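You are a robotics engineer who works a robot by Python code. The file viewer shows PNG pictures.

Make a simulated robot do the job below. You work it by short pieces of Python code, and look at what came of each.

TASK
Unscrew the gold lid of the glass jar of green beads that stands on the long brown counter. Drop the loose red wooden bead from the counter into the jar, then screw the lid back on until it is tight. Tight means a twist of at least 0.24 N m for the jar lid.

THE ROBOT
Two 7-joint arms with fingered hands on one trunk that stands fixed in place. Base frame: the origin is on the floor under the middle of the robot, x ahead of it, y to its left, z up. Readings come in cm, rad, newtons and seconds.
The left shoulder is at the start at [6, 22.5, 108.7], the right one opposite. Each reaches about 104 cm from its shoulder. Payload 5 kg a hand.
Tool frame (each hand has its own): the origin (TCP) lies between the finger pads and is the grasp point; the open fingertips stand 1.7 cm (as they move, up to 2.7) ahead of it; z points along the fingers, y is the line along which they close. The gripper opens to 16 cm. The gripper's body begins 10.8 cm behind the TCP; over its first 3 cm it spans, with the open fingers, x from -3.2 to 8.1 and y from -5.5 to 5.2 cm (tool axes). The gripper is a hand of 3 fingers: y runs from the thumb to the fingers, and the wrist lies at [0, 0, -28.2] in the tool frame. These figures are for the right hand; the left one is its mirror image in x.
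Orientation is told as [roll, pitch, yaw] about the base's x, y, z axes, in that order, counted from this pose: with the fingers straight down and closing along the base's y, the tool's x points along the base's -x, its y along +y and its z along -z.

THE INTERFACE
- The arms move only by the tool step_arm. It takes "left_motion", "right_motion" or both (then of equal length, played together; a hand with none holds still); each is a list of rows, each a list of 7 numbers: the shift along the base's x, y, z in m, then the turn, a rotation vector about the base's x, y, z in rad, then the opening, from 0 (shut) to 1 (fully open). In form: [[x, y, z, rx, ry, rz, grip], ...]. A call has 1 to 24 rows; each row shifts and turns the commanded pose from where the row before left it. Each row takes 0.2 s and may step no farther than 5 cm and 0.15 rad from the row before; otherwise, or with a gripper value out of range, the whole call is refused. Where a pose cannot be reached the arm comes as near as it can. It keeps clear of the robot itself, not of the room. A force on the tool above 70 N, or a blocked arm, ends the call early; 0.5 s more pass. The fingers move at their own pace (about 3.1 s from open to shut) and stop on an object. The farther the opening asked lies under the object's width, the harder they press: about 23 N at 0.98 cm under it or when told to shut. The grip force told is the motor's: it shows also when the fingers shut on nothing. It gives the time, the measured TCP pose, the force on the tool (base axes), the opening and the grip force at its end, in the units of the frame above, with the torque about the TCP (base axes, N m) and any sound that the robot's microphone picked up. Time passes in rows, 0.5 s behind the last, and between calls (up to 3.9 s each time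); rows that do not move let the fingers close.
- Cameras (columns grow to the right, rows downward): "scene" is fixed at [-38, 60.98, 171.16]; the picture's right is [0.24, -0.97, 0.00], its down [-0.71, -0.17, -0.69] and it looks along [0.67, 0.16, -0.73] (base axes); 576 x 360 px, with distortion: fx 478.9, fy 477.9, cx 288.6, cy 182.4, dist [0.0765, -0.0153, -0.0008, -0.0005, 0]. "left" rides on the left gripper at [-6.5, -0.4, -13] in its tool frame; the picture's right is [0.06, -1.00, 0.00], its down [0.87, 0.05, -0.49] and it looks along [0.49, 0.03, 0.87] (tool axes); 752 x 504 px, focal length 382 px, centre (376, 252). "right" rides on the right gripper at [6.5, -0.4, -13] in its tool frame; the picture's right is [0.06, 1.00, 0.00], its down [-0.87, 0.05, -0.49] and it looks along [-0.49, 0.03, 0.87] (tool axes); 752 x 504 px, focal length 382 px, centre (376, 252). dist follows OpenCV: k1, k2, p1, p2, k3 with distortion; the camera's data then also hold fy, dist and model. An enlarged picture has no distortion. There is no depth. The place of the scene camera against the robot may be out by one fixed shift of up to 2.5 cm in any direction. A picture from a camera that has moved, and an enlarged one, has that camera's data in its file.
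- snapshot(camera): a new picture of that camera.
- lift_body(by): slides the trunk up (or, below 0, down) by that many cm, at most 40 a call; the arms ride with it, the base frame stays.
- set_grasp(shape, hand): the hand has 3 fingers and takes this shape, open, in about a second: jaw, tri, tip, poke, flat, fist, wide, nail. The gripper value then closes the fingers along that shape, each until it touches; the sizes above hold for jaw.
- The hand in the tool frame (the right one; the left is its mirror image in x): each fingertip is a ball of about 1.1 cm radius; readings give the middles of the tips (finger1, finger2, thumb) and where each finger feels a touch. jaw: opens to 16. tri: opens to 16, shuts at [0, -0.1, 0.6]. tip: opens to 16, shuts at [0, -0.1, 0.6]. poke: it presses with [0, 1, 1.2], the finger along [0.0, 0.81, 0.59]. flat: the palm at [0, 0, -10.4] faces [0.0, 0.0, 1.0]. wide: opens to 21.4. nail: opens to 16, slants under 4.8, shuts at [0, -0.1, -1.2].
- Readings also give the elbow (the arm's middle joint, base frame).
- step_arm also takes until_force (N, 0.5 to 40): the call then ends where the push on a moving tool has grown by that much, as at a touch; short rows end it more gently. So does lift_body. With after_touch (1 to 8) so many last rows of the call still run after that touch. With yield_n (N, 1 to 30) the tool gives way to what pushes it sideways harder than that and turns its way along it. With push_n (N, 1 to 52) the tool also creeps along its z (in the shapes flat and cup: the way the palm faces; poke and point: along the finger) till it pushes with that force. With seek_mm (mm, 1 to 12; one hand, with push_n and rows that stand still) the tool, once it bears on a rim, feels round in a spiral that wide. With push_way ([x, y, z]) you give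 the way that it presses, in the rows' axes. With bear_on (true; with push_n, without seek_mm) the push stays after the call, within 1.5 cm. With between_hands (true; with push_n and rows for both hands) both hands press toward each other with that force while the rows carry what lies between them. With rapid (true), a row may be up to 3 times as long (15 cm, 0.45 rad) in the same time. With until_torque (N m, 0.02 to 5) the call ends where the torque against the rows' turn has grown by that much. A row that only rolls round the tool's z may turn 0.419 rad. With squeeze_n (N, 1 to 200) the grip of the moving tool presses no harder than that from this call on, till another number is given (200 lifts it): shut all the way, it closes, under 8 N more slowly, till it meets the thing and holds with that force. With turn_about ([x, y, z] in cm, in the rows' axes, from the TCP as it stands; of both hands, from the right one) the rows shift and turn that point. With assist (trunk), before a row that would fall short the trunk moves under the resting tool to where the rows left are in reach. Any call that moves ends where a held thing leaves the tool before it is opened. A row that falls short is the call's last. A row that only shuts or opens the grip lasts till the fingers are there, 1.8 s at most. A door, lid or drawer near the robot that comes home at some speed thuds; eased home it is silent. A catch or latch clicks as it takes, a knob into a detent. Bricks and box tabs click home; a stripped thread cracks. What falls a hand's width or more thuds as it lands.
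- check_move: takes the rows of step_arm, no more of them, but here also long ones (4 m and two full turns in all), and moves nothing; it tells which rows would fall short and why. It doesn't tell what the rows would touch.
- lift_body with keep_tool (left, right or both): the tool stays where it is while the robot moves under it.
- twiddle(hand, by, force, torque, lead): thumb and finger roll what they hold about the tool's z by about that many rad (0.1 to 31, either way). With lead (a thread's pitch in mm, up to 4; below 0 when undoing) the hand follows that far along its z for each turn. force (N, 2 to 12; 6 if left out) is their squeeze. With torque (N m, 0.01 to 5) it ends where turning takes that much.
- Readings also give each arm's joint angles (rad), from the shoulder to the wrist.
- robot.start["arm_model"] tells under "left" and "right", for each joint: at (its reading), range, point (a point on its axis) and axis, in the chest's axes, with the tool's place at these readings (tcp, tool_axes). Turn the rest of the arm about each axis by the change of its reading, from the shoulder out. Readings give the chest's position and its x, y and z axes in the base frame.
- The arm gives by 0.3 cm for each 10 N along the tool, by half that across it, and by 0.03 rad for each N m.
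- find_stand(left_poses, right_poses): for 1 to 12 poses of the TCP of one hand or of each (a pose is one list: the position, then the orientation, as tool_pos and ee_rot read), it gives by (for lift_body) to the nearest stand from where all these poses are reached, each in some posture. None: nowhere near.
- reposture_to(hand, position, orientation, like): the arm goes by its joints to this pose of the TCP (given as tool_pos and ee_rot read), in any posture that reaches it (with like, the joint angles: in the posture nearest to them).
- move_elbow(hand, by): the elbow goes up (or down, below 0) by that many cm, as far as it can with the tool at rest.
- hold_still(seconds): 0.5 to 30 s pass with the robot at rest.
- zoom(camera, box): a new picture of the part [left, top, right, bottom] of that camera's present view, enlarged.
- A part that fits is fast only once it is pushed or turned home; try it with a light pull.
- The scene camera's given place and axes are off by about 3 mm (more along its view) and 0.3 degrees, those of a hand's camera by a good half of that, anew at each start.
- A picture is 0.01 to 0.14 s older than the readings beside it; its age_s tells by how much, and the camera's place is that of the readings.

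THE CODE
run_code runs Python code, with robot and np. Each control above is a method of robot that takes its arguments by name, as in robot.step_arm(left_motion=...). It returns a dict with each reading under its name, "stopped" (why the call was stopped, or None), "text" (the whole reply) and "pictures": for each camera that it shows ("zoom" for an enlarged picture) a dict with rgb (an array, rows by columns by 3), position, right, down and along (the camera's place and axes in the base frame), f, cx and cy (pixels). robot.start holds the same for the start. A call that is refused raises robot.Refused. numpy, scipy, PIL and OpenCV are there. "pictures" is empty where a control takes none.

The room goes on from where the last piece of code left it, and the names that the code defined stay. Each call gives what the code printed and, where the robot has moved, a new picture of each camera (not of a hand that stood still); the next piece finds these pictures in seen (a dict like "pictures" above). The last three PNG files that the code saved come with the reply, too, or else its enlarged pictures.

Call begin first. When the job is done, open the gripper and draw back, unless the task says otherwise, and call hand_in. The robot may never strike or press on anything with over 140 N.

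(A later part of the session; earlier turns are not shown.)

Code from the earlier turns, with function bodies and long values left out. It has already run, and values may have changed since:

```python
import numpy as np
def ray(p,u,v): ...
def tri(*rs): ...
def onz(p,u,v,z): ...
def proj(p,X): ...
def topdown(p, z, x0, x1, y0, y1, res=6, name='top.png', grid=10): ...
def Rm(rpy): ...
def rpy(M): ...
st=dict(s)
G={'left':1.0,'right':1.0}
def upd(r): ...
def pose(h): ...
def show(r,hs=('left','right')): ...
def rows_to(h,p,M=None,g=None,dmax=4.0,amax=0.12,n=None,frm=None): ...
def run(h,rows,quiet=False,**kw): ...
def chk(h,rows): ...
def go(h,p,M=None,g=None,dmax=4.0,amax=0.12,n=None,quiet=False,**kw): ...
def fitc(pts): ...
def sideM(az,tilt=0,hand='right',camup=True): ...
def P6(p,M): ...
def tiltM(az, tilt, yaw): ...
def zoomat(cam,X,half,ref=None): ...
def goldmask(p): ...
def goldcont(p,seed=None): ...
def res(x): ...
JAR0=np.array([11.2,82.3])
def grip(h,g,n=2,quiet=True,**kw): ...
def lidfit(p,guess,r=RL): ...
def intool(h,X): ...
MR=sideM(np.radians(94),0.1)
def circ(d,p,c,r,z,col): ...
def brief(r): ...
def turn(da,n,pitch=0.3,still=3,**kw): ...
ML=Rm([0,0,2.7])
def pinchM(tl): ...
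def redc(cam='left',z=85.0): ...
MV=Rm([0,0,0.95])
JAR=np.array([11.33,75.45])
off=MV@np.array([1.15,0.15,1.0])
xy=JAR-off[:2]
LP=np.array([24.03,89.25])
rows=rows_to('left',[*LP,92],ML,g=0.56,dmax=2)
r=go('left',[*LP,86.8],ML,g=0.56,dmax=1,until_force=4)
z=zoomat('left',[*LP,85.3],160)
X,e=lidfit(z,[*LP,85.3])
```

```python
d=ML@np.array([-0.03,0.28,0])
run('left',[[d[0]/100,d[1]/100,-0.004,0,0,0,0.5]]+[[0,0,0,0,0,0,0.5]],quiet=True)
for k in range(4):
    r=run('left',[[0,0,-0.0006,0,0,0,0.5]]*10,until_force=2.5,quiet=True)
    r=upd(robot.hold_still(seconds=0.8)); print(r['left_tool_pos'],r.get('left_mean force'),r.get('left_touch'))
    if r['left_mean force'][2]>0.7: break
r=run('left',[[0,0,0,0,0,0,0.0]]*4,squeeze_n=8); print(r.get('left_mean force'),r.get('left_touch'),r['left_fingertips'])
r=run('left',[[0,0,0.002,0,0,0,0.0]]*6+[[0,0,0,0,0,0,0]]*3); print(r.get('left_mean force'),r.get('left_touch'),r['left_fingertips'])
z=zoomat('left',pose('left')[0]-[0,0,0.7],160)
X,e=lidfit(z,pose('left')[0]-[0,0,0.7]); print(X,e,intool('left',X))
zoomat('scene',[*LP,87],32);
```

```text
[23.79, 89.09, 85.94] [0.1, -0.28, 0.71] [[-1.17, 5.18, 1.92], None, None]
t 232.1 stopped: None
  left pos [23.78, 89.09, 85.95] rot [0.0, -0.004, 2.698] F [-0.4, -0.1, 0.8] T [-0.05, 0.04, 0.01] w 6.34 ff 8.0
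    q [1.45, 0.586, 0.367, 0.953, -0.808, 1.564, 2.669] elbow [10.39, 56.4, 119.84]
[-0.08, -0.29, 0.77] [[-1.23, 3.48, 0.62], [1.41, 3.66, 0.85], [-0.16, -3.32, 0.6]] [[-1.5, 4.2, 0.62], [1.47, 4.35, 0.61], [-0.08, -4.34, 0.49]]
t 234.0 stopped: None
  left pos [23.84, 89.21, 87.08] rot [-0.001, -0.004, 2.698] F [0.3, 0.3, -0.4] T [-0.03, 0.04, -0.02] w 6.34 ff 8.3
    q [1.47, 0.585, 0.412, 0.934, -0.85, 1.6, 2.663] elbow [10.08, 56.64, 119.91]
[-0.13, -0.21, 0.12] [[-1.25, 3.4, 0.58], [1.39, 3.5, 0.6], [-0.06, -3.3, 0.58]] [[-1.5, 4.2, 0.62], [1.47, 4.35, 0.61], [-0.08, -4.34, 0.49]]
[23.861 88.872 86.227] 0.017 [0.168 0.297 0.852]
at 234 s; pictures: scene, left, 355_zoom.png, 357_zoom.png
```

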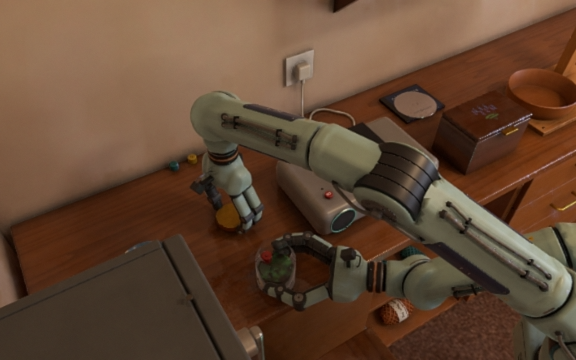

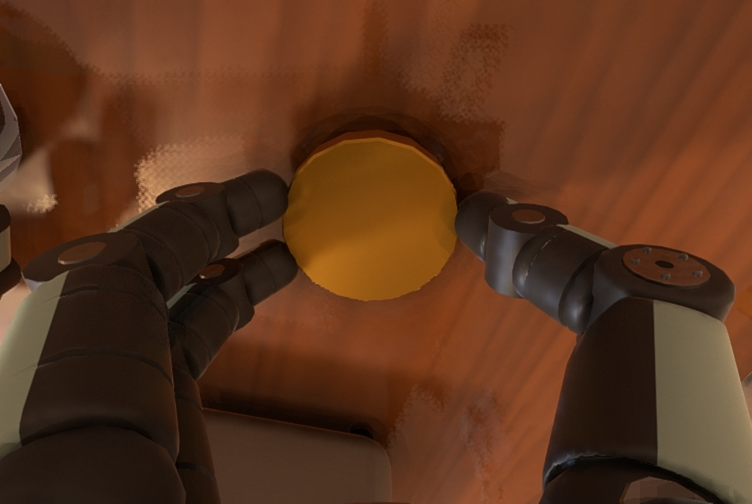

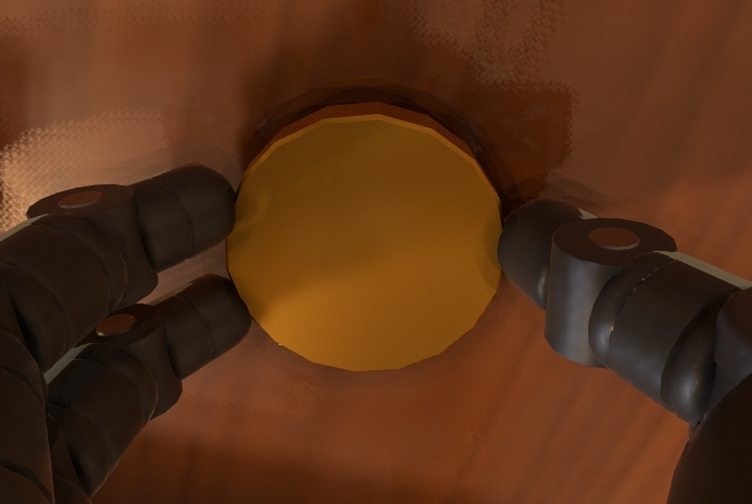

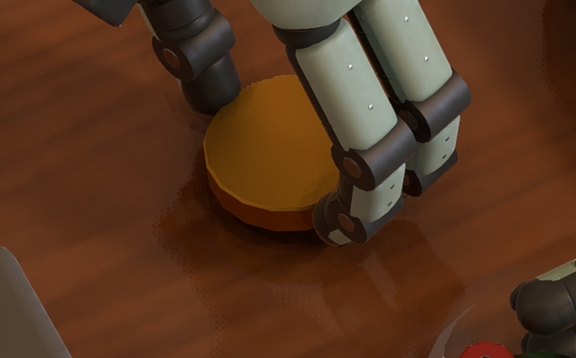

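```python
def toolcam(p):
    q=dict(p); q['position']=np.array([-6.5,-0.4,-13.]); a=np.array([0.4905,0.030,0.871]); a/=np.linalg.norm(a)
    rr=np.array([0.061,-0.998,0]); rr-=a*(rr@a); rr/=np.linalg.norm(rr)
    q['along']=a;q['right']=rr;q['down']=np.cross(a,rr); return q
def lidtool(p,g=(0,0,0.5)): return lidfit(toolcam(p),list(g))
print('lid in tool',lidtool(z))
a=np.array([*LP,99.5]); b=np.array([*JAR,99.5])
rows=rows_to('left',a,ML,g=0,dmax=1.5)+rows_to('left',b,ML,g=0,frm=(a,ML),dmax=1.5)
t=chk('left',rows)
if 'every row' in t:
    r=run('left',rows); print(r.get('left_touch'))
    r=go('left',[*JAR,97.6],ML,g=0,dmax=0.6,until_force=3)
    upd(robot.hold_still(seconds=0.6))
    z=zoomat('left',pose('left')[0]-[0,0,0.7],160); print('lid in tool',lidtool(z))
    ZR=zoomat('right',[*JAR,95.5],120)
    zoomat('scene',[*JAR,96],32)
```

```text
lid in tool (array([0.17, 0.2 , 0.8 ]), np.float64(0.018))
every row is in reach
left fingertips at the last pose, as now bent (base frame): [[8.2, 72.2, 98.9], [10.8, 70.8, 98.9], [13.2, 79.3, 99.0]]
t 238.8 stopped: None
  left pos [11.28, 75.36, 99.42] rot [0.002, 0.004, 2.698] F [-0.3, -0.8, -1.3] T [0.0, -0.02, 0.0] w 6.31 ff 8.4
    q [1.749, 0.028, 0.319, 1.506, -0.494, 1.503, 2.407] elbow [6.25, 40.74, 134.75]
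[[-1.24, 3.38, 0.67], [1.33, 3.54, 0.62], [-0.05, -3.35, 0.64]]
t 240.0 stopped: None
  left pos [11.27, 75.52, 97.61] rot [-0.001, -0.002, 2.7] F [-0.7, -0.8, -1.4] T [-0.03, -0.02, 0.04] w 6.31 ff 8.3
    q [1.742, 0.038, 0.314, 1.543, -0.478, 1.438, 2.442] elbow [6.54, 41.2, 134.32]
lid in tool (array([0.157, 0.213, 0.768]), np.float64(0.02))
at 241 s; pictures: scene, left, 364_zoom.png, 366_zoom.png, 368_zoom.png
```

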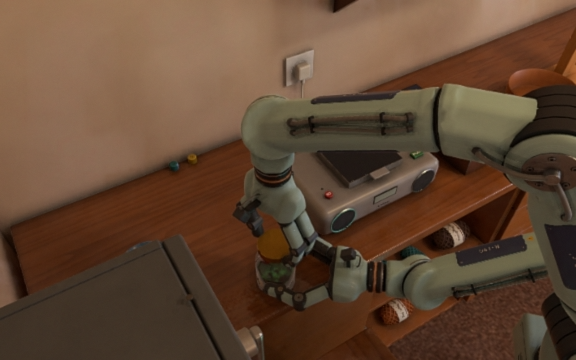

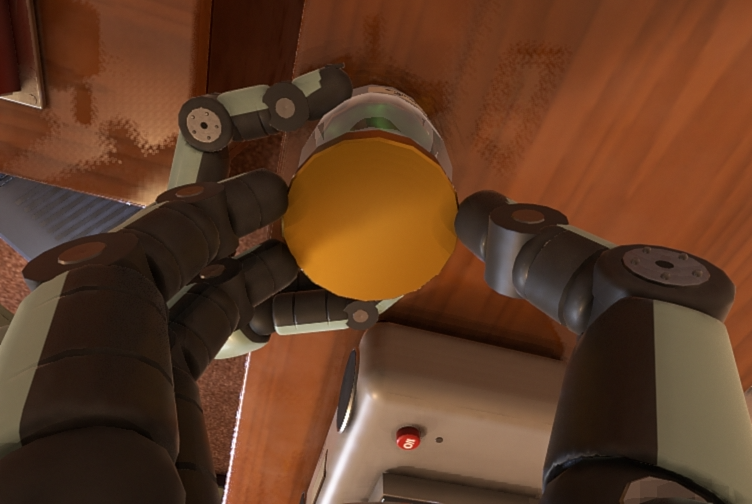

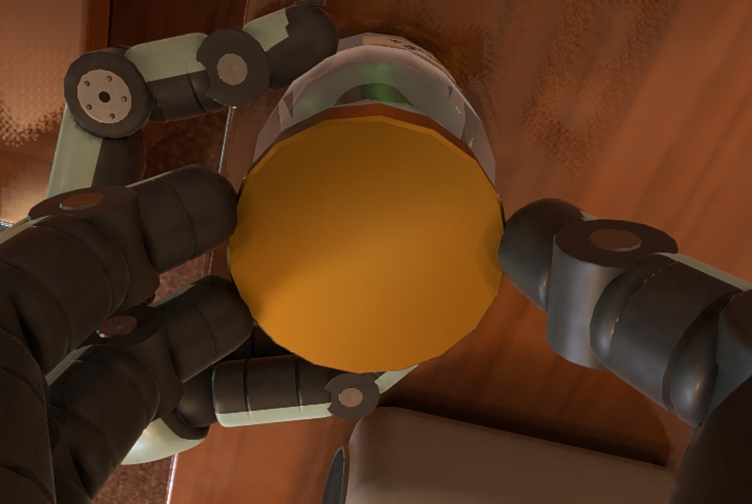

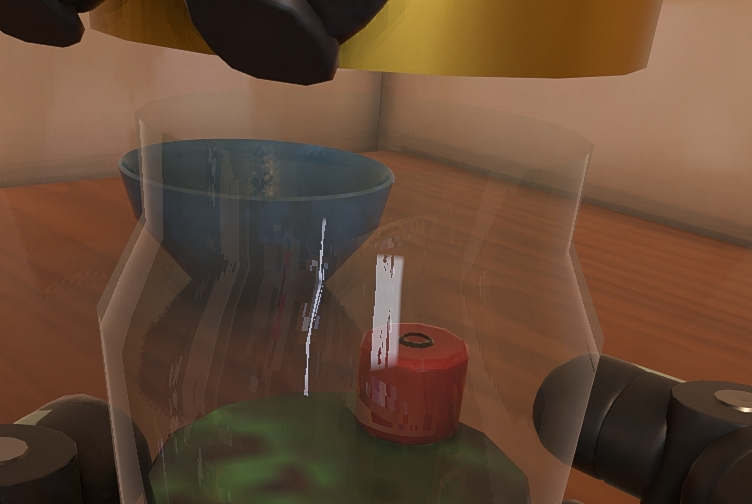

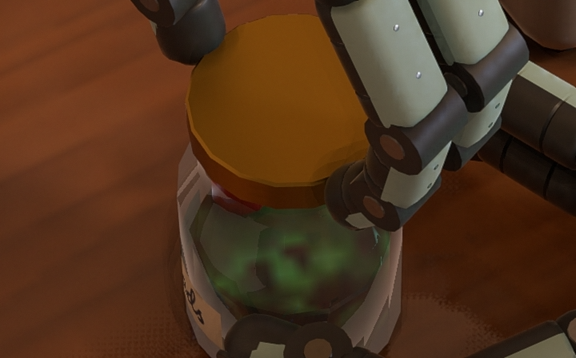

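```python
r=run('left',[[0.0003,0.0022,-0.003,0,0,0,0]]+[[0,0,0,0,0,0,0]]*2)
for k in range(4):
    r=run('left',[[0,0,-0.0008,0,0,0,0]]*12,until_force=2.5,quiet=True); stp=r['stopped']
    r=upd(robot.hold_still(seconds=0.8)); print(stp is not None,r['left_tool_pos'],r.get('left_mean force'),r['left_torque'],r.get('left_touch'),r['right_mean force'])
    if r['left_mean force'][2]>0.6 or r['left_tool_pos'][2]<95.6: break
z=zoomat('left',pose('left')[0]-[0,0,0.7],160); print('lid in tool',lidtool(z),lidfit(z,[*JAR,95]))
ZR=zoomat('right',[*JAR,94],110)
```

```text
t 241.3 stopped: None
  left pos [11.35, 75.67, 97.27] rot [-0.001, -0.002, 2.701] F [-0.4, -0.6, 0.4] T [-0.01, 0.0, -0.03] w 6.31 ff 8.4
    q [1.738, 0.045, 0.314, 1.541, -0.48, 1.431, 2.447] elbow [6.21, 41.52, 134.48]
True [11.46, 75.77, 96.44] [-0.87, -0.25, 1.7] [-0.01, 0.02, 0.0] [[-1.2, 3.41, 0.58], [1.45, 3.53, 0.58], [-0.1, -3.41, 0.56]] [0.31, 0.41, -0.3]
lid in tool (array([0.151, 0.198, 0.743]), np.float64(0.021)) (array([11.418, 75.381, 95.7  ]), np.float64(0.021))
at 245 s; pictures: scene, left, 374_zoom.png, 376_zoom.png
```

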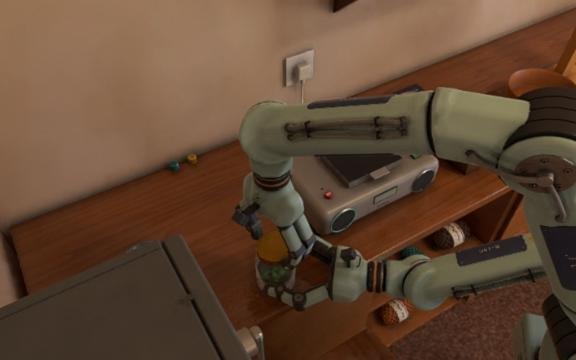

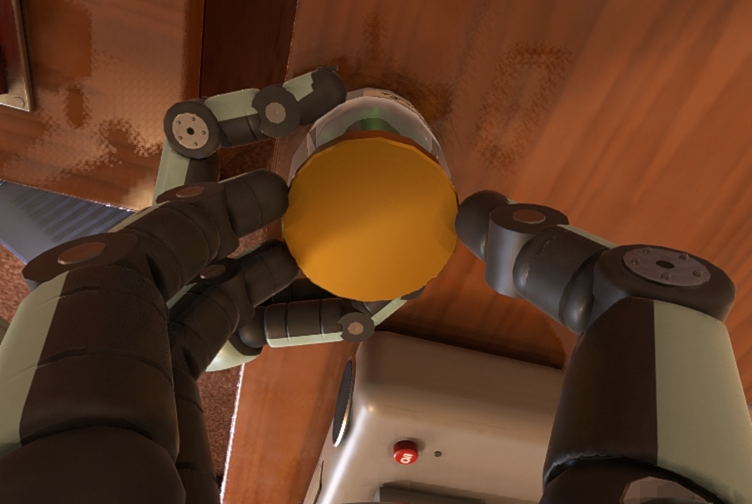

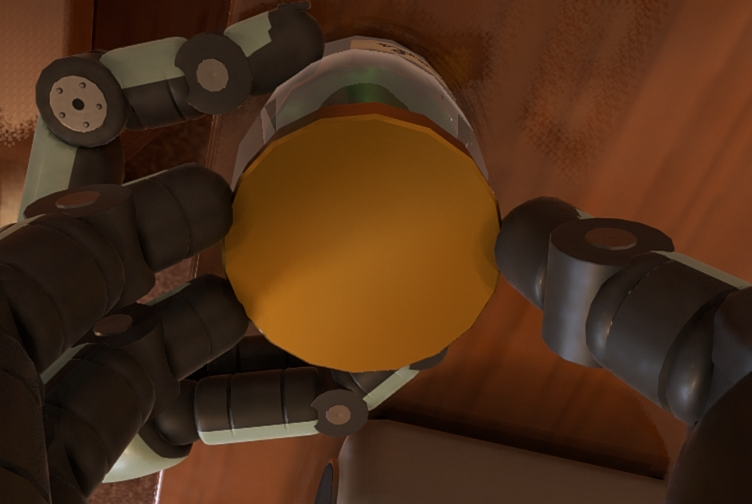

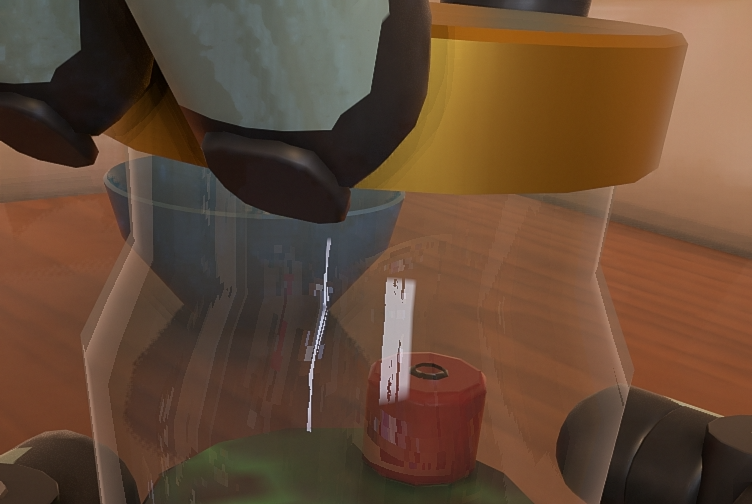

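```python
def avg(n=6):
    F=[];T=[];P=[];FR=[]
    for i in range(n):
        r=upd(robot.hold_still(seconds=0.5)); F.append(r['left_mean force']);T.append(r['left_torque']);P.append(r['left_tool_pos']);FR.append(r['right_mean force'])
    print('p',np.mean(P,0),'rot',r['left_ee_rot'],'F',np.mean(F,0),'T',np.mean(T,0),'FR',np.mean(FR,0)); return np.mean(F,0),np.mean(T,0)
avg()
for k in range(3):
    r=run('left',[[0,0,-0.0007,0,0,0,0]],quiet=True)
    print([l for l in r['text'].split('\n') if 'sound' in l.lower() or 'heard' in l.lower()])
    F,T=avg()
    if F[2]>4: break
z=zoomat('left',pose('left')[0]-[0,0,0.7],160); print('lid in tool',lidtool(z),lidfit(z,[*JAR,95]))
ZR=zoomat('right',[*JAR,94],110)
```

```text
p [11.46 75.77 96.44] rot [0.001, -0.002, 2.7] F [-0.887 -0.472  1.553] T [-0.052  0.018  0.003] FR [0.255 0.15  0.062]
[]
p [11.47  75.722 96.4  ] rot [0.001, -0.003, 2.7] F [-0.787  0.673  2.91 ] T [-0.053  0.035 -0.027] FR [ 0.428  0.123 -0.063]
[]
p [11.497 75.727 96.455] rot [0.001, -0.002, 2.7] F [-1.035  0.358  1.983] T [-0.078  0.013 -0.008] FR [0.81  0.01  0.007]
[]
p [11.41 75.76 96.33] rot [0.001, -0.002, 2.7] F [-0.79  -0.233  3.038] T [-0.087  0.032 -0.012] FR [0.6   0.238 0.017]
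lid in tool (array([0.148, 0.18 , 0.652]), np.float64(0.028)) (array([11.359, 75.473, 95.778]), np.float64(0.029))
at 259 s; pictures: scene, 406_zoom.png, 408_zoom.png
```

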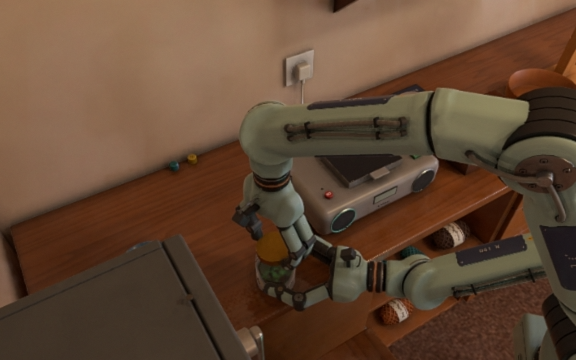

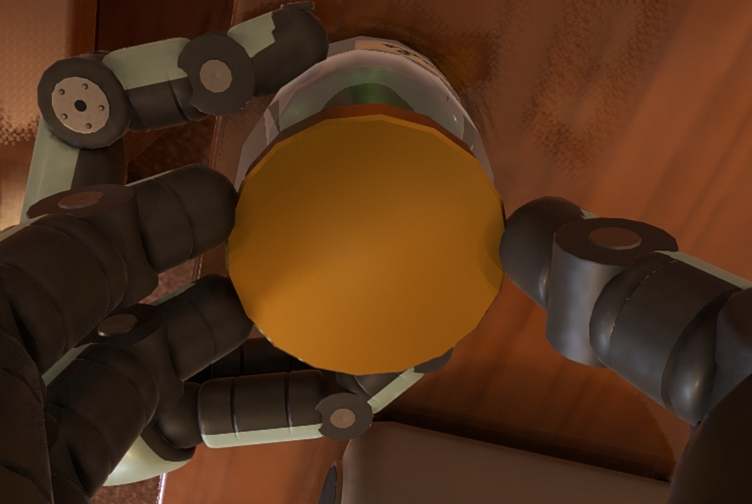

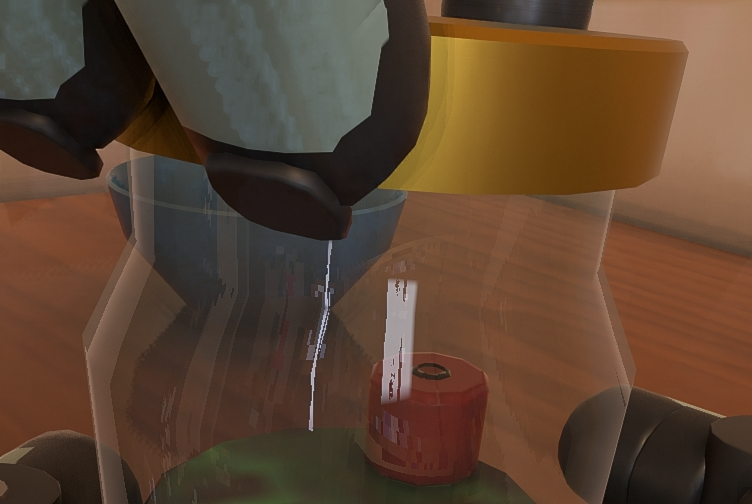

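```python
run('left',[[0,0,0.002,0,0,0,0],[-0.0004,-0.002,0,0,0,0,0],[0,0,0,0,0,0,0]])
for k in range(4):
    r=run('left',[[0,0,-0.0007,0,0,0,0]]*10,until_force=2.5,quiet=True); stp=r['stopped']
    print([l for l in r['text'].split('\n') if 'sound' in l.lower() or 'heard' in l.lower()])
    F,T=avg(4)
    if F[2]>0.7 or st['left_tool_pos'][2]<95.4: break
z=zoomat('left',pose('left')[0]-[0,0,0.7],160); print('lid in tool',lidtool(z),lidfit(z,[*JAR,95]))
ZR=zoomat('right',[*JAR,94],110)
```

```text
t 259.7 stopped: None
  left pos [11.48, 75.44, 96.41] rot [-0.001, -0.003, 2.7] F [0.5, 0.6, 0.2] T [0.02, -0.02, -0.03] w 6.31 ff 7.9
    q [1.733, 0.047, 0.309, 1.564, -0.469, 1.4, 2.459] elbow [6.21, 41.84, 134.61]
[]
p [11.3  75.51 95.82] rot [-0.003, -0.003, 2.701] F [-1.012  1.49  -0.853] T [ 0.07  -0.015  0.002] FR [ 0.81  -0.8   -0.013]
[]
p [11.26  75.517 95.78 ] rot [-0.003, -0.004, 2.7] F [-0.383  0.65   1.018] T [ 0.077 -0.027 -0.02 ] FR [ 0.285 -0.718  0.113]
lid in tool (array([0.137, 0.146, 0.712]), np.float64(0.024)) (array([11.253, 75.335, 94.919]), np.float64(0.024))
at 268 s; pictures: scene, left, 422_zoom.png, 424_zoom.png
```

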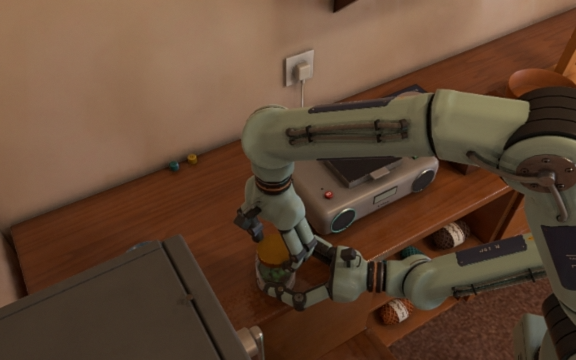

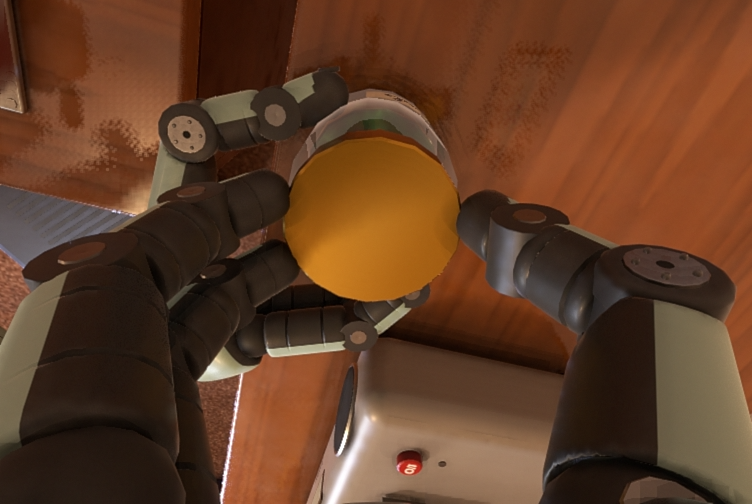

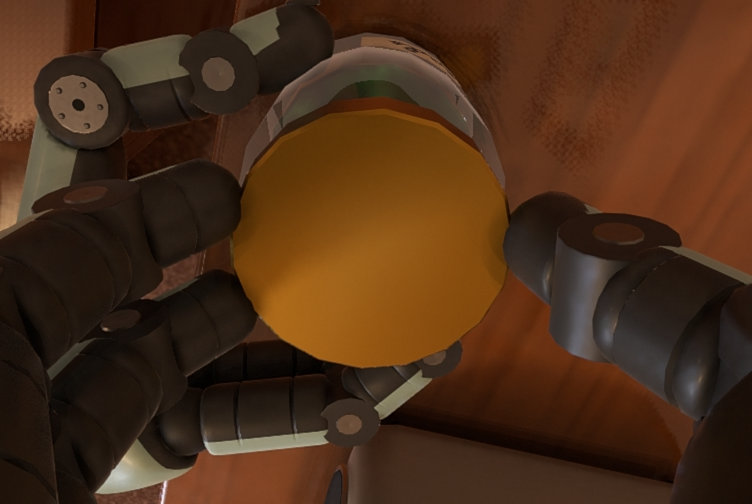

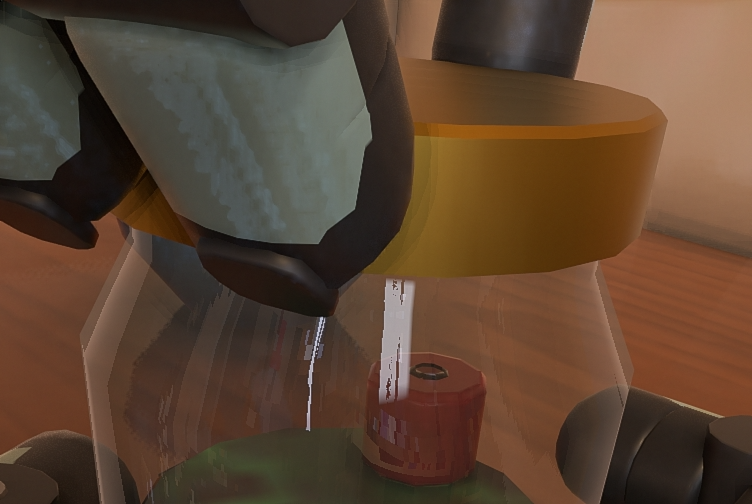

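```python
r=grip('left',0.54,n=3)
upd(robot.hold_still(seconds=0.5))
z=zoomat('left',[*JAR,95],160); lt,e=lidtool(z); print('lid in tool',lt,e,lidfit(z,[*JAR,95]))
ZR=zoomat('right',[*JAR,94],110)
d=ML@(lt-np.array([0.0,0.0,0.05])); print(d)
r=run('left',[[*(d/300),0,0,0,0.54]]*3+[[0,0,0,0,0,0,0.54]]*2,until_force=4)
z=zoomat('left',[*JAR,95],160); lt,e=lidtool(z); print('lid in tool',lt,e,lidfit(z,[*JAR,95]))
```

```text
lid in tool [0.104 0.113 0.678] 0.021 (array([11.345, 75.457, 95.062]), np.float64(0.021))
[ 0.046 -0.147 -0.628]
t 271.4 stopped: None
  left pos [11.37, 75.42, 95.05] rot [-0.003, -0.001, 2.699] F [-0.2, -0.1, 0.0] T [0.0, -0.01, -0.02] w 8.58 ff 0.0
    q [1.728, 0.054, 0.304, 1.595, -0.456, 1.354, 2.478] elbow [6.05, 41.66, 134.07]
lid in tool [-0.019 -0.018  0.051] 0.017 (array([11.3  , 75.404, 94.998]), np.float64(0.017))
at 271 s; pictures: scene, left, 429_zoom.png, 431_zoom.png, 434_zoom.png
```

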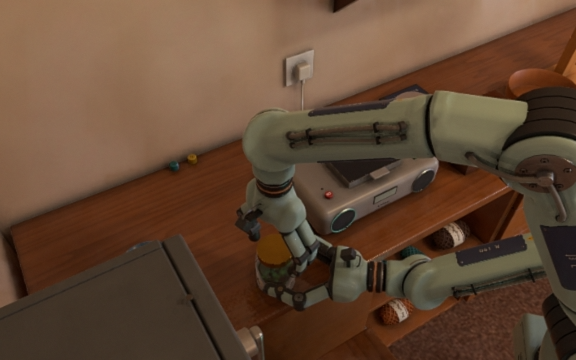

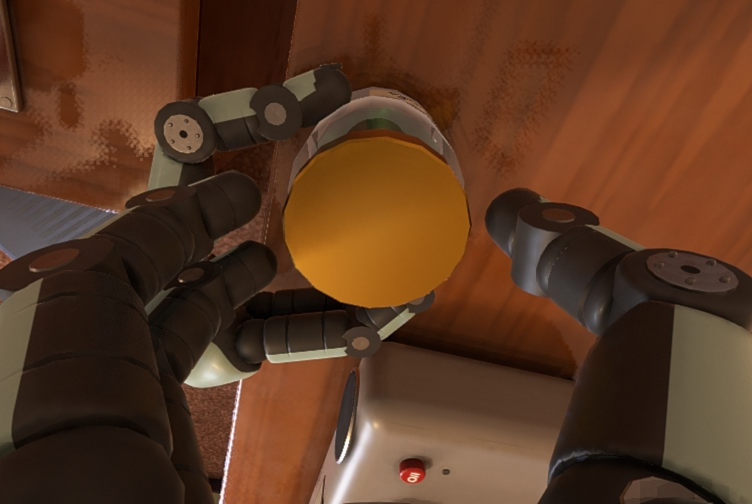

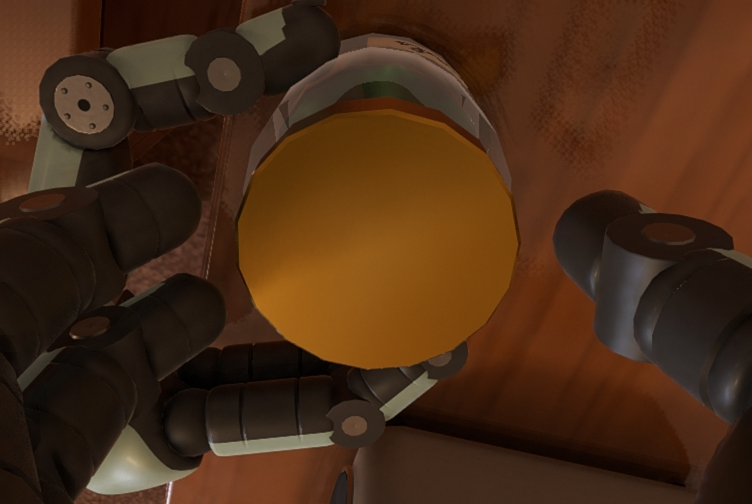

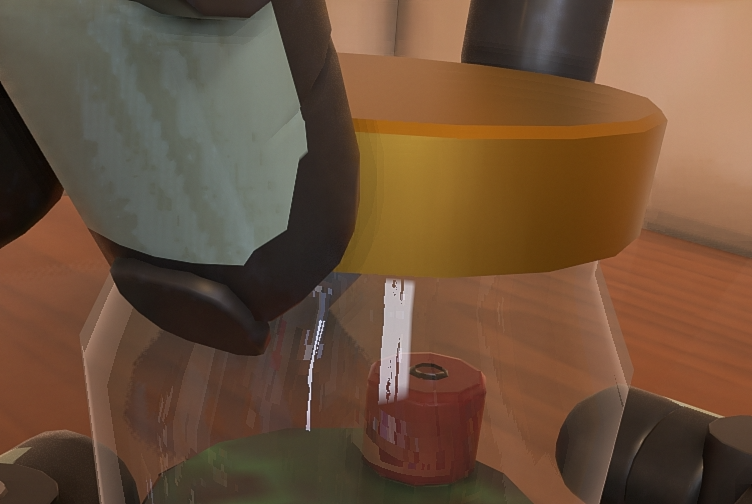

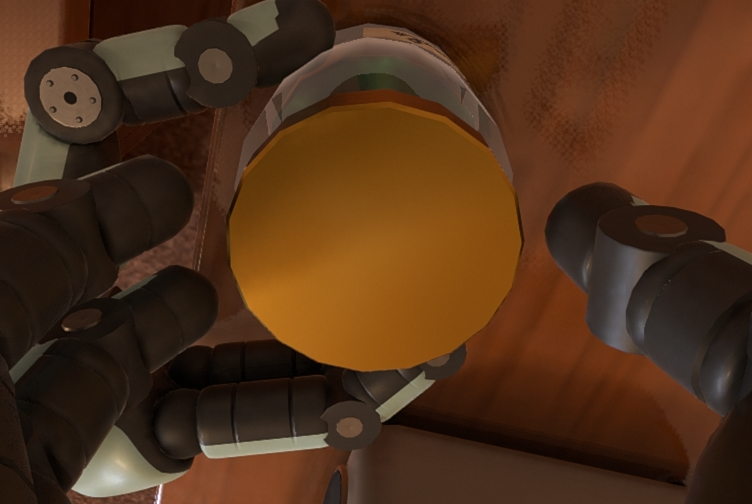

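```python
r=run('left',[[0,0,0,0,0,0,0.0]]*4,squeeze_n=200); print(r.get('left_mean force'),r.get('left_touch'))
def extra(r): 
    x=[l for l in r['text'].split('\n') if any(w in l.lower() for w in ('sound','heard','click','crack','thud'))]
    if x: print(x)
for i in range(9):
    r=turn(-0.1,4,pitch=0.35,until_torque=0.2); brief(r); extra(r)
    F=np.array(r.get('left_mean force',r['left_ft_force']))
    if r['stopped'] or np.linalg.norm(F)>7 or abs(r['left_torque'][2])>0.18: break
print(r['left_joint angles'],r['left_elbow'])
ZR=zoomat('right',[*JAR,94],110)
```

```text
t 274.1 stopped: None
  left pos [11.28, 75.33, 95.12] rot [-0.003, -0.003, 2.699] F [0.2, 0.9, 0.2] T [0.01, 0.05, -0.02] w 6.01 ff 22.6
    q [1.728, 0.054, 0.304, 1.595, -0.457, 1.354, 2.478] elbow [6.08, 42.0, 134.03]
[0.25, 0.1, 0.12] [[-1.29, 3.06, 0.57], [1.12, 3.1, 0.39], [-0.15, -3.48, 0.35]]
yaw [0.002, -0.004, 2.301] p [11.28, 75.34, 95.1] F [0.06, -0.84, -0.09] T [0.02, -0.03, 0.03] w 5.96 | R F [0.17, 0.16, -0.05] T [-0.04, 0.0, -0.04] None
yaw [0.002, -0.001, 1.903] p [11.3, 75.27, 94.98] F [-1.26, 0.67, -0.08] T [0.0, 0.04, 0.08] w 5.96 | R F [1.17, -0.8, -0.34] T [-0.03, -0.02, -0.03] None
yaw [0.004, 0.0, 1.501] p [11.25, 75.3, 94.97] F [-1.32, 0.23, -0.08] T [0.0, 0.0, 0.01] w 5.96 | R F [1.28, 0.18, -0.01] T [0.04, 0.05, -0.08] None
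yaw [0.002, -0.001, 1.1] p [11.33, 75.27, 94.95] F [-3.07, 0.28, 0.24] T [0.03, 0.06, 0.07] w 5.95 | R F [3.22, -1.22, 0.02] T [0.01, 0.11, -0.06] None
yaw [0.0, -0.003, 0.701] p [11.28, 75.22, 94.97] F [-2.9, 0.86, 0.2] T [0.05, 0.05, 0.06] w 5.95 | R F [3.07, -1.23, 0.43] T [-0.01, 0.12, -0.06] None
yaw [0.003, 0.001, 0.299] p [11.27, 75.25, 94.96] F [-3.19, 1.1, -0.08] T [0.05, 0.03, 0.09] w 5.95 | R F [2.9, -1.1, 0.06] T [0.01, 0.12, -0.11] None
yaw [0.003, 0.006, -0.103] p [11.31, 75.36, 94.89] F [-3.86, 1.1, -0.06] T [-0.01, 0.0, 0.07] w 5.95 | R F [3.42, -1.12, 0.11] T [0.0, 0.16, -0.07] None
yaw [0.001, 0.006, -0.499] p [11.33, 75.39, 94.86] F [-3.8, 1.67, 0.31] T [-0.03, -0.03, 0.08] w 5.95 | R F [3.65, -1.76, 0.38] T [0.01, 0.15, -0.06] None
yaw [-0.003, -0.001, -0.899] p [11.53, 75.45, 94.94] F [-3.2, 2.39, 0.19] T [0.06, -0.02, 0.03] w 5.95 | R F [3.5, -2.39, 0.87] T [-0.02, 0.15, -0.05] None
[1.684, 0.061, 0.258, 1.588, -0.456, 1.358, -1.122] [6.32, 42.03, 134.31]
at 288 s; pictures: scene, left, 447_zoom.png
```

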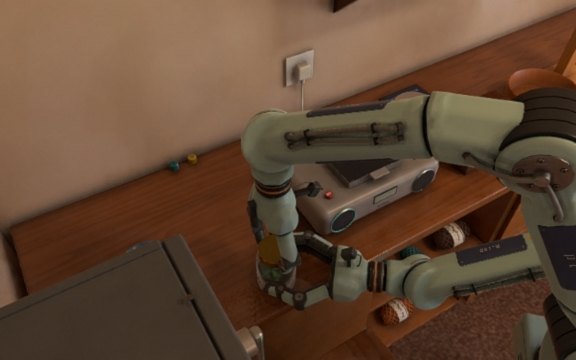

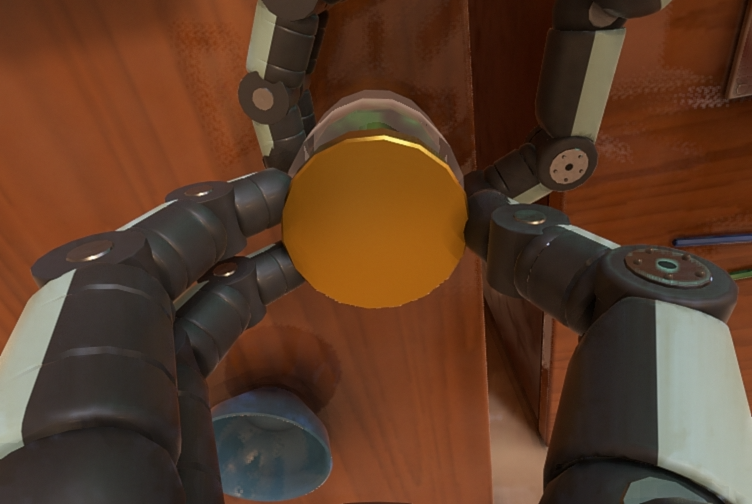

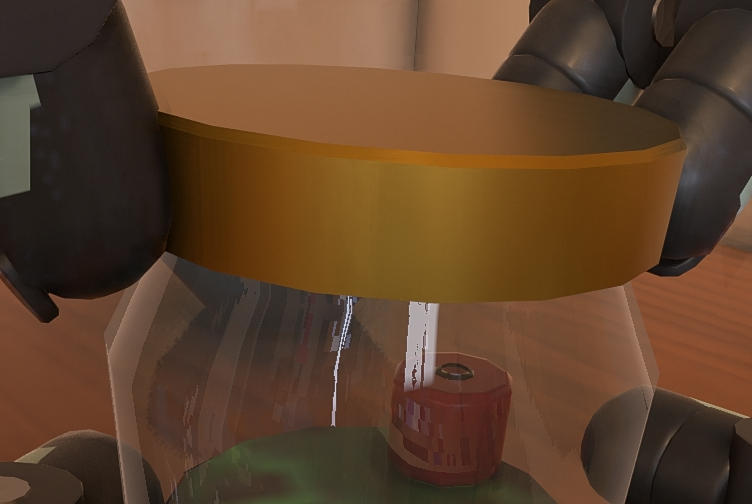

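```python
run('left',[[-0.0007,0.0005,0,0,0,0,0]],quiet=True)
def tz(r): return (r['left_torque'][2]-r['right_torque'][2])/2
for i in range(40):
    T=tz(r)
    da=-0.1 if T<0.12 else -0.04
    r=run('left',[[0,0,0.0035*da/2/(2*np.pi),0,0,da/2,0]]*2,quiet=True,until_torque=0.35); brief(r); extra(r)
    if r['stopped'] or tz(r)>0.43 or np.linalg.norm(r['left_ft_force'])>9 or r['left_joint angles'][6]<-2.8: break
print(r['left_joint angles'])
F,T=avg(4)
```

```text
yaw [-0.002, 0.001, -0.998] p [11.27, 75.38, 94.81] F [-2.2, 1.4, 0.0] T [-0.02, -0.01, 0.05] w 5.94 | R F [3.3, -1.9, 0.8] T [0.04, 0.04, -0.04] None
yaw [-0.001, 0.002, -1.098] p [11.27, 75.34, 94.8] F [-2.0, 3.2, -0.5] T [-0.04, 0.01, 0.06] w 5.94 | R F [3.0, -2.2, 0.6] T [0.05, 0.01, -0.02] None
yaw [0.0, 0.004, -1.204] p [11.27, 75.33, 94.82] F [-1.6, 2.1, 0.7] T [0.0, 0.01, 0.06] w 5.94 | R F [2.5, -2.0, 1.2] T [0.03, 0.05, -0.02] None
yaw [0.001, 0.007, -1.3] p [11.27, 75.34, 94.79] F [-1.1, 2.7, -0.4] T [-0.03, 0.0, 0.07] w 5.94 | R F [2.2, -1.6, 1.0] T [0.05, 0.05, -0.03] None
yaw [0.0, 0.0, -1.4] p [11.28, 75.33, 94.79] F [-2.1, 2.0, 0.3] T [0.01, 0.01, 0.08] w 5.94 | R F [1.3, -1.7, 0.5] T [0.06, 0.01, -0.05] None
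yaw [-0.002, 0.0, -1.497] p [11.29, 75.33, 94.8] F [-2.1, 2.4, -0.1] T [-0.03, 0.0, 0.04] w 5.94 | R F [1.5, -2.4, 0.6] T [0.05, 0.05, -0.07] None
yaw [-0.002, 0.003, -1.598] p [11.3, 75.33, 94.8] F [-1.1, 2.4, -0.9] T [0.0, 0.04, 0.11] w 5.94 | R F [1.7, -1.5, 1.0] T [0.02, 0.05, -0.09] None
yaw [-0.002, 0.004, -1.689] p [11.32, 75.33, 94.78] F [-1.3, 3.0, -0.9] T [0.0, 0.01, 0.21] w 5.94 | R F [0.8, -3.1, 0.9] T [0.05, -0.02, -0.21] None
yaw [0.001, -0.001, -1.732] p [11.11, 75.51, 94.77] F [1.4, 2.6, -0.5] T [0.0, -0.01, 0.23] w 5.94 | R F [0.8, -3.3, 0.9] T [0.08, -0.06, -0.2] None
yaw [-0.001, 0.001, -1.769] p [11.11, 75.5, 94.78] F [0.3, 2.0, 0.4] T [0.04, 0.02, 0.29] w 5.94 | R F [0.9, -2.4, 1.8] T [0.08, -0.02, -0.21] None
yaw [0.001, 0.001, -1.81] p [11.14, 75.52, 94.76] F [-1.1, 1.3, -0.2] T [-0.05, 0.05, 0.29] w 5.94 | R F [1.4, -3.6, 1.1] T [0.04, 0.03, -0.29] None
yaw [-0.001, 0.004, -1.852] p [11.12, 75.5, 94.75] F [0.1, 2.3, 0.1] T [0.03, 0.02, 0.35] w 5.94 | R F [0.6, -2.3, 1.3] T [0.05, -0.01, -0.33] None
yaw [0.001, 0.003, -1.89] p [11.08, 75.55, 94.75] F [-0.1, 2.2, 0.4] T [0.03, 0.0, 0.34] w 5.94 | R F [0.5, -1.0, 1.4] T [0.01, -0.03, -0.34] None
yaw [0.0, 0.004, -1.924] p [11.12, 75.52, 94.75] F [-0.1, 2.7, 0.4] T [0.05, 0.0, 0.35] w 5.94 | R F [-0.2, -3.0, 2.1] T [0.07, 0.0, -0.38] None
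yaw [0.001, 0.004, -1.963] p [11.09, 75.47, 94.77] F [0.9, 4.7, -0.2] T [0.01, -0.05, 0.42] w 5.94 | R F [-0.4, -3.6, 2.3] T [0.07, -0.06, -0.41] None
yaw [0.001, 0.005, -2.004] p [11.25, 75.43, 94.81] F [1.4, 2.7, 0.0] T [-0.02, 0.0, 0.42] w 5.94 | R F [-1.5, -2.6, 2.8] T [0.05, -0.11, -0.4] None
yaw [-0.002, 0.002, -2.043] p [11.3, 75.46, 94.79] F [1.5, 2.4, -0.4] T [-0.02, -0.04, 0.45] w 5.94 | R F [-0.8, -1.8, 1.1] T [0.03, -0.05, -0.4] None
yaw [0.0, 0.002, -2.083] p [11.17, 75.54, 94.67] F [1.9, 2.2, -0.4] T [-0.01, 0.0, 0.5] w 5.94 | R F [-1.0, -2.3, 2.0] T [0.03, -0.05, -0.47] None
[1.677, 0.059, 0.248, 1.595, -0.447, 1.346, -2.307]
p [11.17 75.53 94.68] rot [0.0, 0.002, -2.083] F [ 1.075  2.095 -0.068] T [-0.005 -0.02   0.465] FR [-1.008 -2.35   1.963]
at 304 s; pictures: scene, right, left
```

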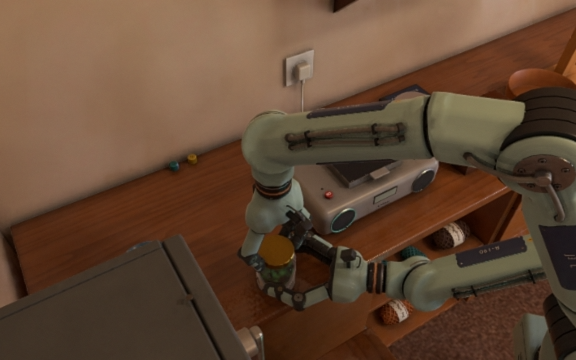

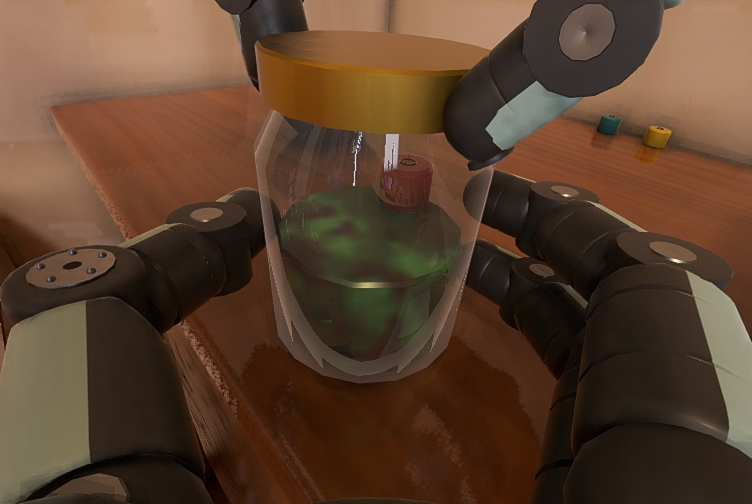

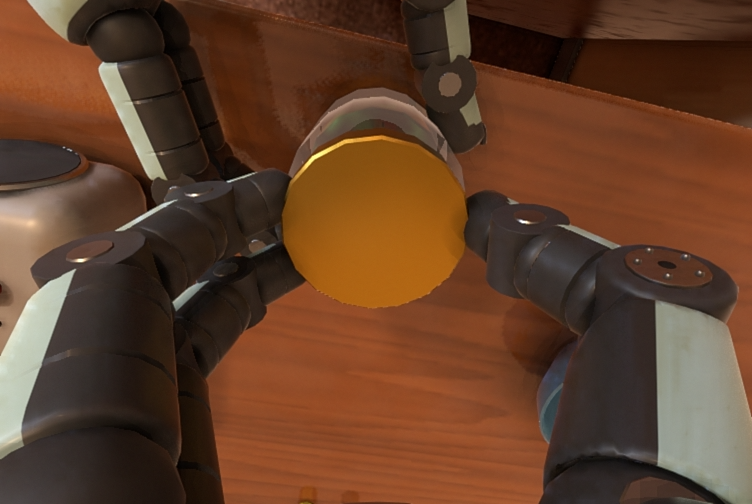

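```python
r=grip('left',0.54,n=3,quiet=False); extra(r)
r=go('left',[11.25,75.45,100],Rm([0,0,-2.08]),g=0.54,dmax=1.5)
r=grip('right',0.68,n=3,quiet=False); extra(r)
p,M=pose('right')
a=p-8*MR[:,2]+[0,0,0.2]; b=np.array([12.3,61.4,92.2])
rows=rows_to('right',a,M,g=0.68,dmax=1.5)+rows_to('right',b,M,g=0.68,frm=(a,M),dmax=1.5)
t=chk('right',rows)
if 'every row' in t: r=run('right',rows,until_force=5)
ZR=zoomat('right',[*JAR,89.5],105)
z=zoomat('left',[*JAR,95],110); print(lidtool(z,(0,0,5)),lidfit(z,[*JAR,95]))
```

```text
t 305.4 stopped: None
  left pos [11.4, 75.45, 94.84] rot [0.001, 0.002, -2.097] F [0.8, 0.8, -0.2] T [0.02, 0.02, -0.01] w 8.72 ff 0.0
    q [1.677, 0.058, 0.248, 1.595, -0.447, 1.347, -2.323] elbow [6.11, 41.76, 133.89]
t 307.2 stopped: None
  left pos [11.2, 75.48, 99.77] rot [0.0, 0.004, -2.088] F [0.0, -0.5, 0.4] T [0.0, 0.0, 0.0] w 8.72 ff 0.1
    q [1.667, 0.023, 0.232, 1.501, -0.492, 1.508, -2.386] elbow [6.55, 40.54, 134.7]
t 309.4 stopped: None
  right pos [11.39, 75.3, 88.67] rot [-0.011, 1.472, -1.513] F [-0.3, -0.2, -0.8] T [0.01, 0.0, 0.02] w 10.55 ff 0.1
    q [-1.215, 1.634, 0.513, 0.969, 2.677, 0.51, -2.033] elbow [18.05, 15.5, 106.39]
every row is in reach
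right fingertips at the last pose, as now bent (base frame): [[18.6, 62.5, 93.7], [18.6, 62.2, 90.7], [5.7, 61.4, 92.2]]
t 315.7 stopped: None
  right pos [12.19, 61.39, 92.24] rot [-0.007, 1.471, -1.51] F [-0.4, 0.2, 0.6] T [0.02, -0.02, 0.02] w 10.55 ff 0.0
    q [-1.086, 1.278, 0.438, 1.67, 2.667, 0.902, -2.178] elbow [23.07, 8.06, 118.55]
(array([0.084, 0.087, 5.152]), np.float64(0.017)) (array([11.223, 75.348, 94.62 ]), np.float64(0.017))
at 316 s; pictures: scene, right, left, 479_zoom.png, 481_zoom.png
```

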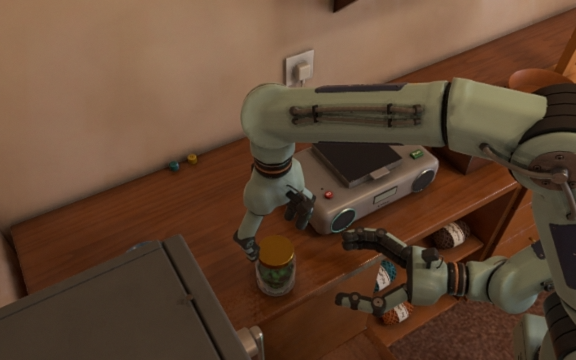

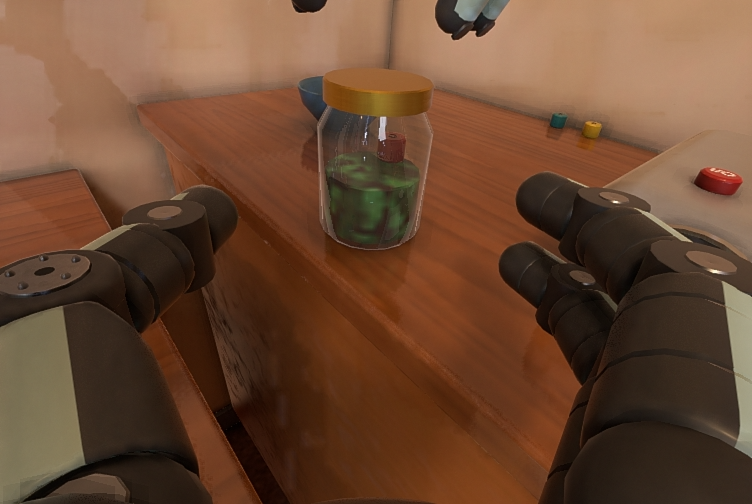

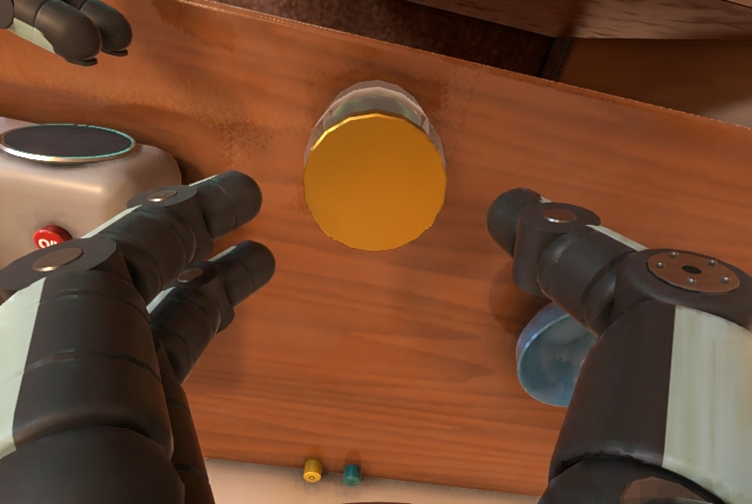

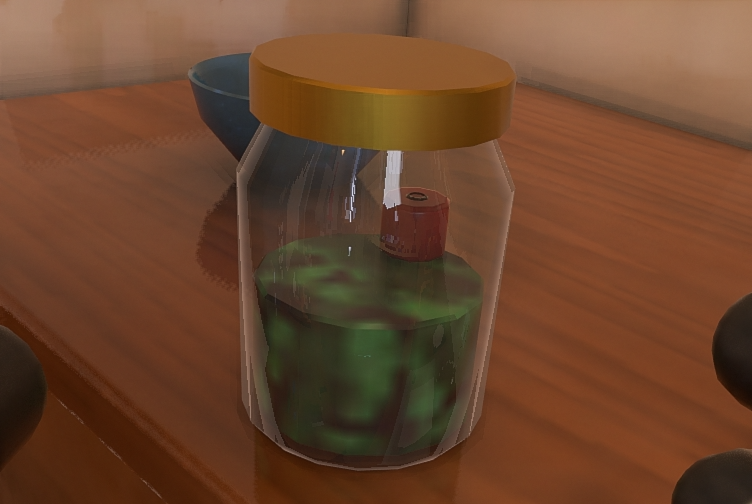

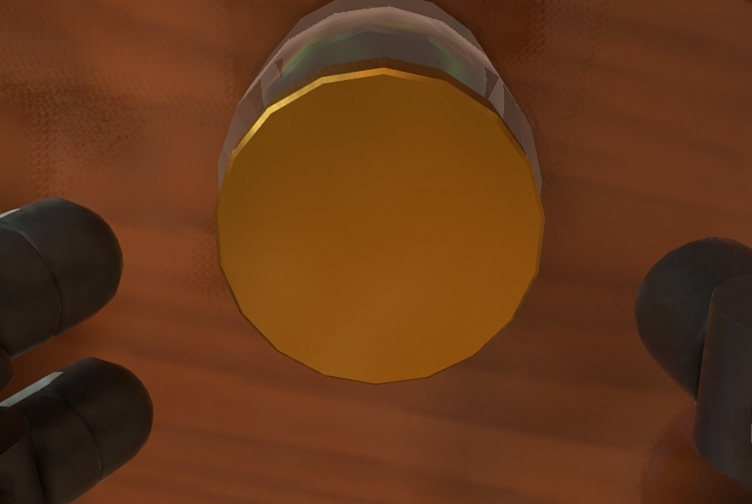

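```python
MC=Rm([0,0,-1.0])
go('left',[11.27,75.42,99],MC,g=0.56,quiet=True)
r=go('left',[11.27,75.42,95.8],MC,g=0.56,dmax=0.8,until_force=5)
z=zoomat('left',[*JAR,95],160); lt,e=lidtool(z,(0,0,1)); print('lid in tool',lt,e)
d=MC@(lt-np.array([0.0,0.0,0.0])); print(d)
assert np.linalg.norm(d[:2])<0.6 and -1.6<d[2]<-0.6
r=run('left',[[*(d/300),0,0,0,0.56]]*3+[[0,0,0,0,0,0,0.56]]*2,until_force=5)
r=run('left',[[0,0,0,0,0,0,0.0]]*4); print(r.get('left_mean force'),r.get('left_touch'))
zg=r['left_tool_pos'][2]
r=run('left',[[0,0,0.003,0,0,0,0]]*4+[[0,0,0,0,0,0,0]]*4); print(r.get('left_mean force'))
if r['left_mean force'][2]<-2:
    r=go('left',[*JAR0,zg+0.9],MC,g=0,dmax=1.0)
    for k in range(4):
        r=run('left',[[0,0,-0.0008,0,0,0,0]]*12,until_force=3.0,quiet=True); extra(r)
        F,T=avg(2)
        if F[2]>-1.6: break
```

```text
t 319.7 stopped: None
  left pos [11.07, 75.3, 95.73] rot [-0.002, -0.005, -0.997] F [0.1, 0.4, -0.5] T [-0.02, 0.0, -0.02] w 8.89 ff 0.0
    q [1.599, 0.049, 0.161, 1.574, -0.45, 1.389, -1.248] elbow [6.46, 41.38, 134.11]
lid in tool [0.073 0.144 1.105] 0.031
[ 0.081  0.139 -1.105]
t 321.0 stopped: None
  left pos [11.26, 75.46, 94.61] rot [-0.002, -0.005, -0.997] F [0.2, 0.3, 0.0] T [0.01, -0.02, 0.01] w 8.89 ff 0.1
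    q [1.595, 0.061, 0.161, 1.588, -0.443, 1.358, -1.23] elbow [6.41, 42.02, 133.79]
t 323.0 stopped: None
  left pos [11.25, 75.46, 94.57] rot [-0.002, -0.005, -0.997] F [-0.6, 0.1, 0.2] T [0.04, -0.03, -0.01] w 5.97 ff 22.7
    q [1.595, 0.061, 0.159, 1.59, -0.442, 1.356, -1.23] elbow [6.41, 42.02, 133.79]
[-0.19, 0.03, 0.0] [[-1.04, 3.21, 0.59], [1.31, 3.08, 0.6], [0.23, -3.46, 0.38]]
t 324.7 stopped: None
  left pos [11.3, 75.49, 95.89] rot [-0.002, -0.005, -0.997] F [-0.7, 1.5, -3.6] T [-0.01, -0.01, 0.03] w 5.97 ff 22.9
    q [1.592, 0.052, 0.157, 1.567, -0.456, 1.395, -1.246] elbow [6.24, 42.06, 134.21]
[-0.03, 0.1, -3.1]
t 326.7 stopped: None
  left pos [11.32, 82.18, 95.28] rot [-0.002, 0.0, -1.006] F [0.9, -0.5, -4.3] T [0.01, -0.01, 0.03] w 5.97 ff 22.8
    q [1.567, 0.223, 0.138, 1.302, -0.522, 1.51, -1.302] elbow [6.6, 47.61, 130.74]
p [11.075 82.31  94.725] rot [-0.001, 0.002, -1.006] F [-0.445  0.38  -1.375] T [ 0.025 -0.035 -0.01 ] FR [ 0.265 -0.02  -0.3  ]
at 331 s; pictures: scene, left, 486_zoom.png
```

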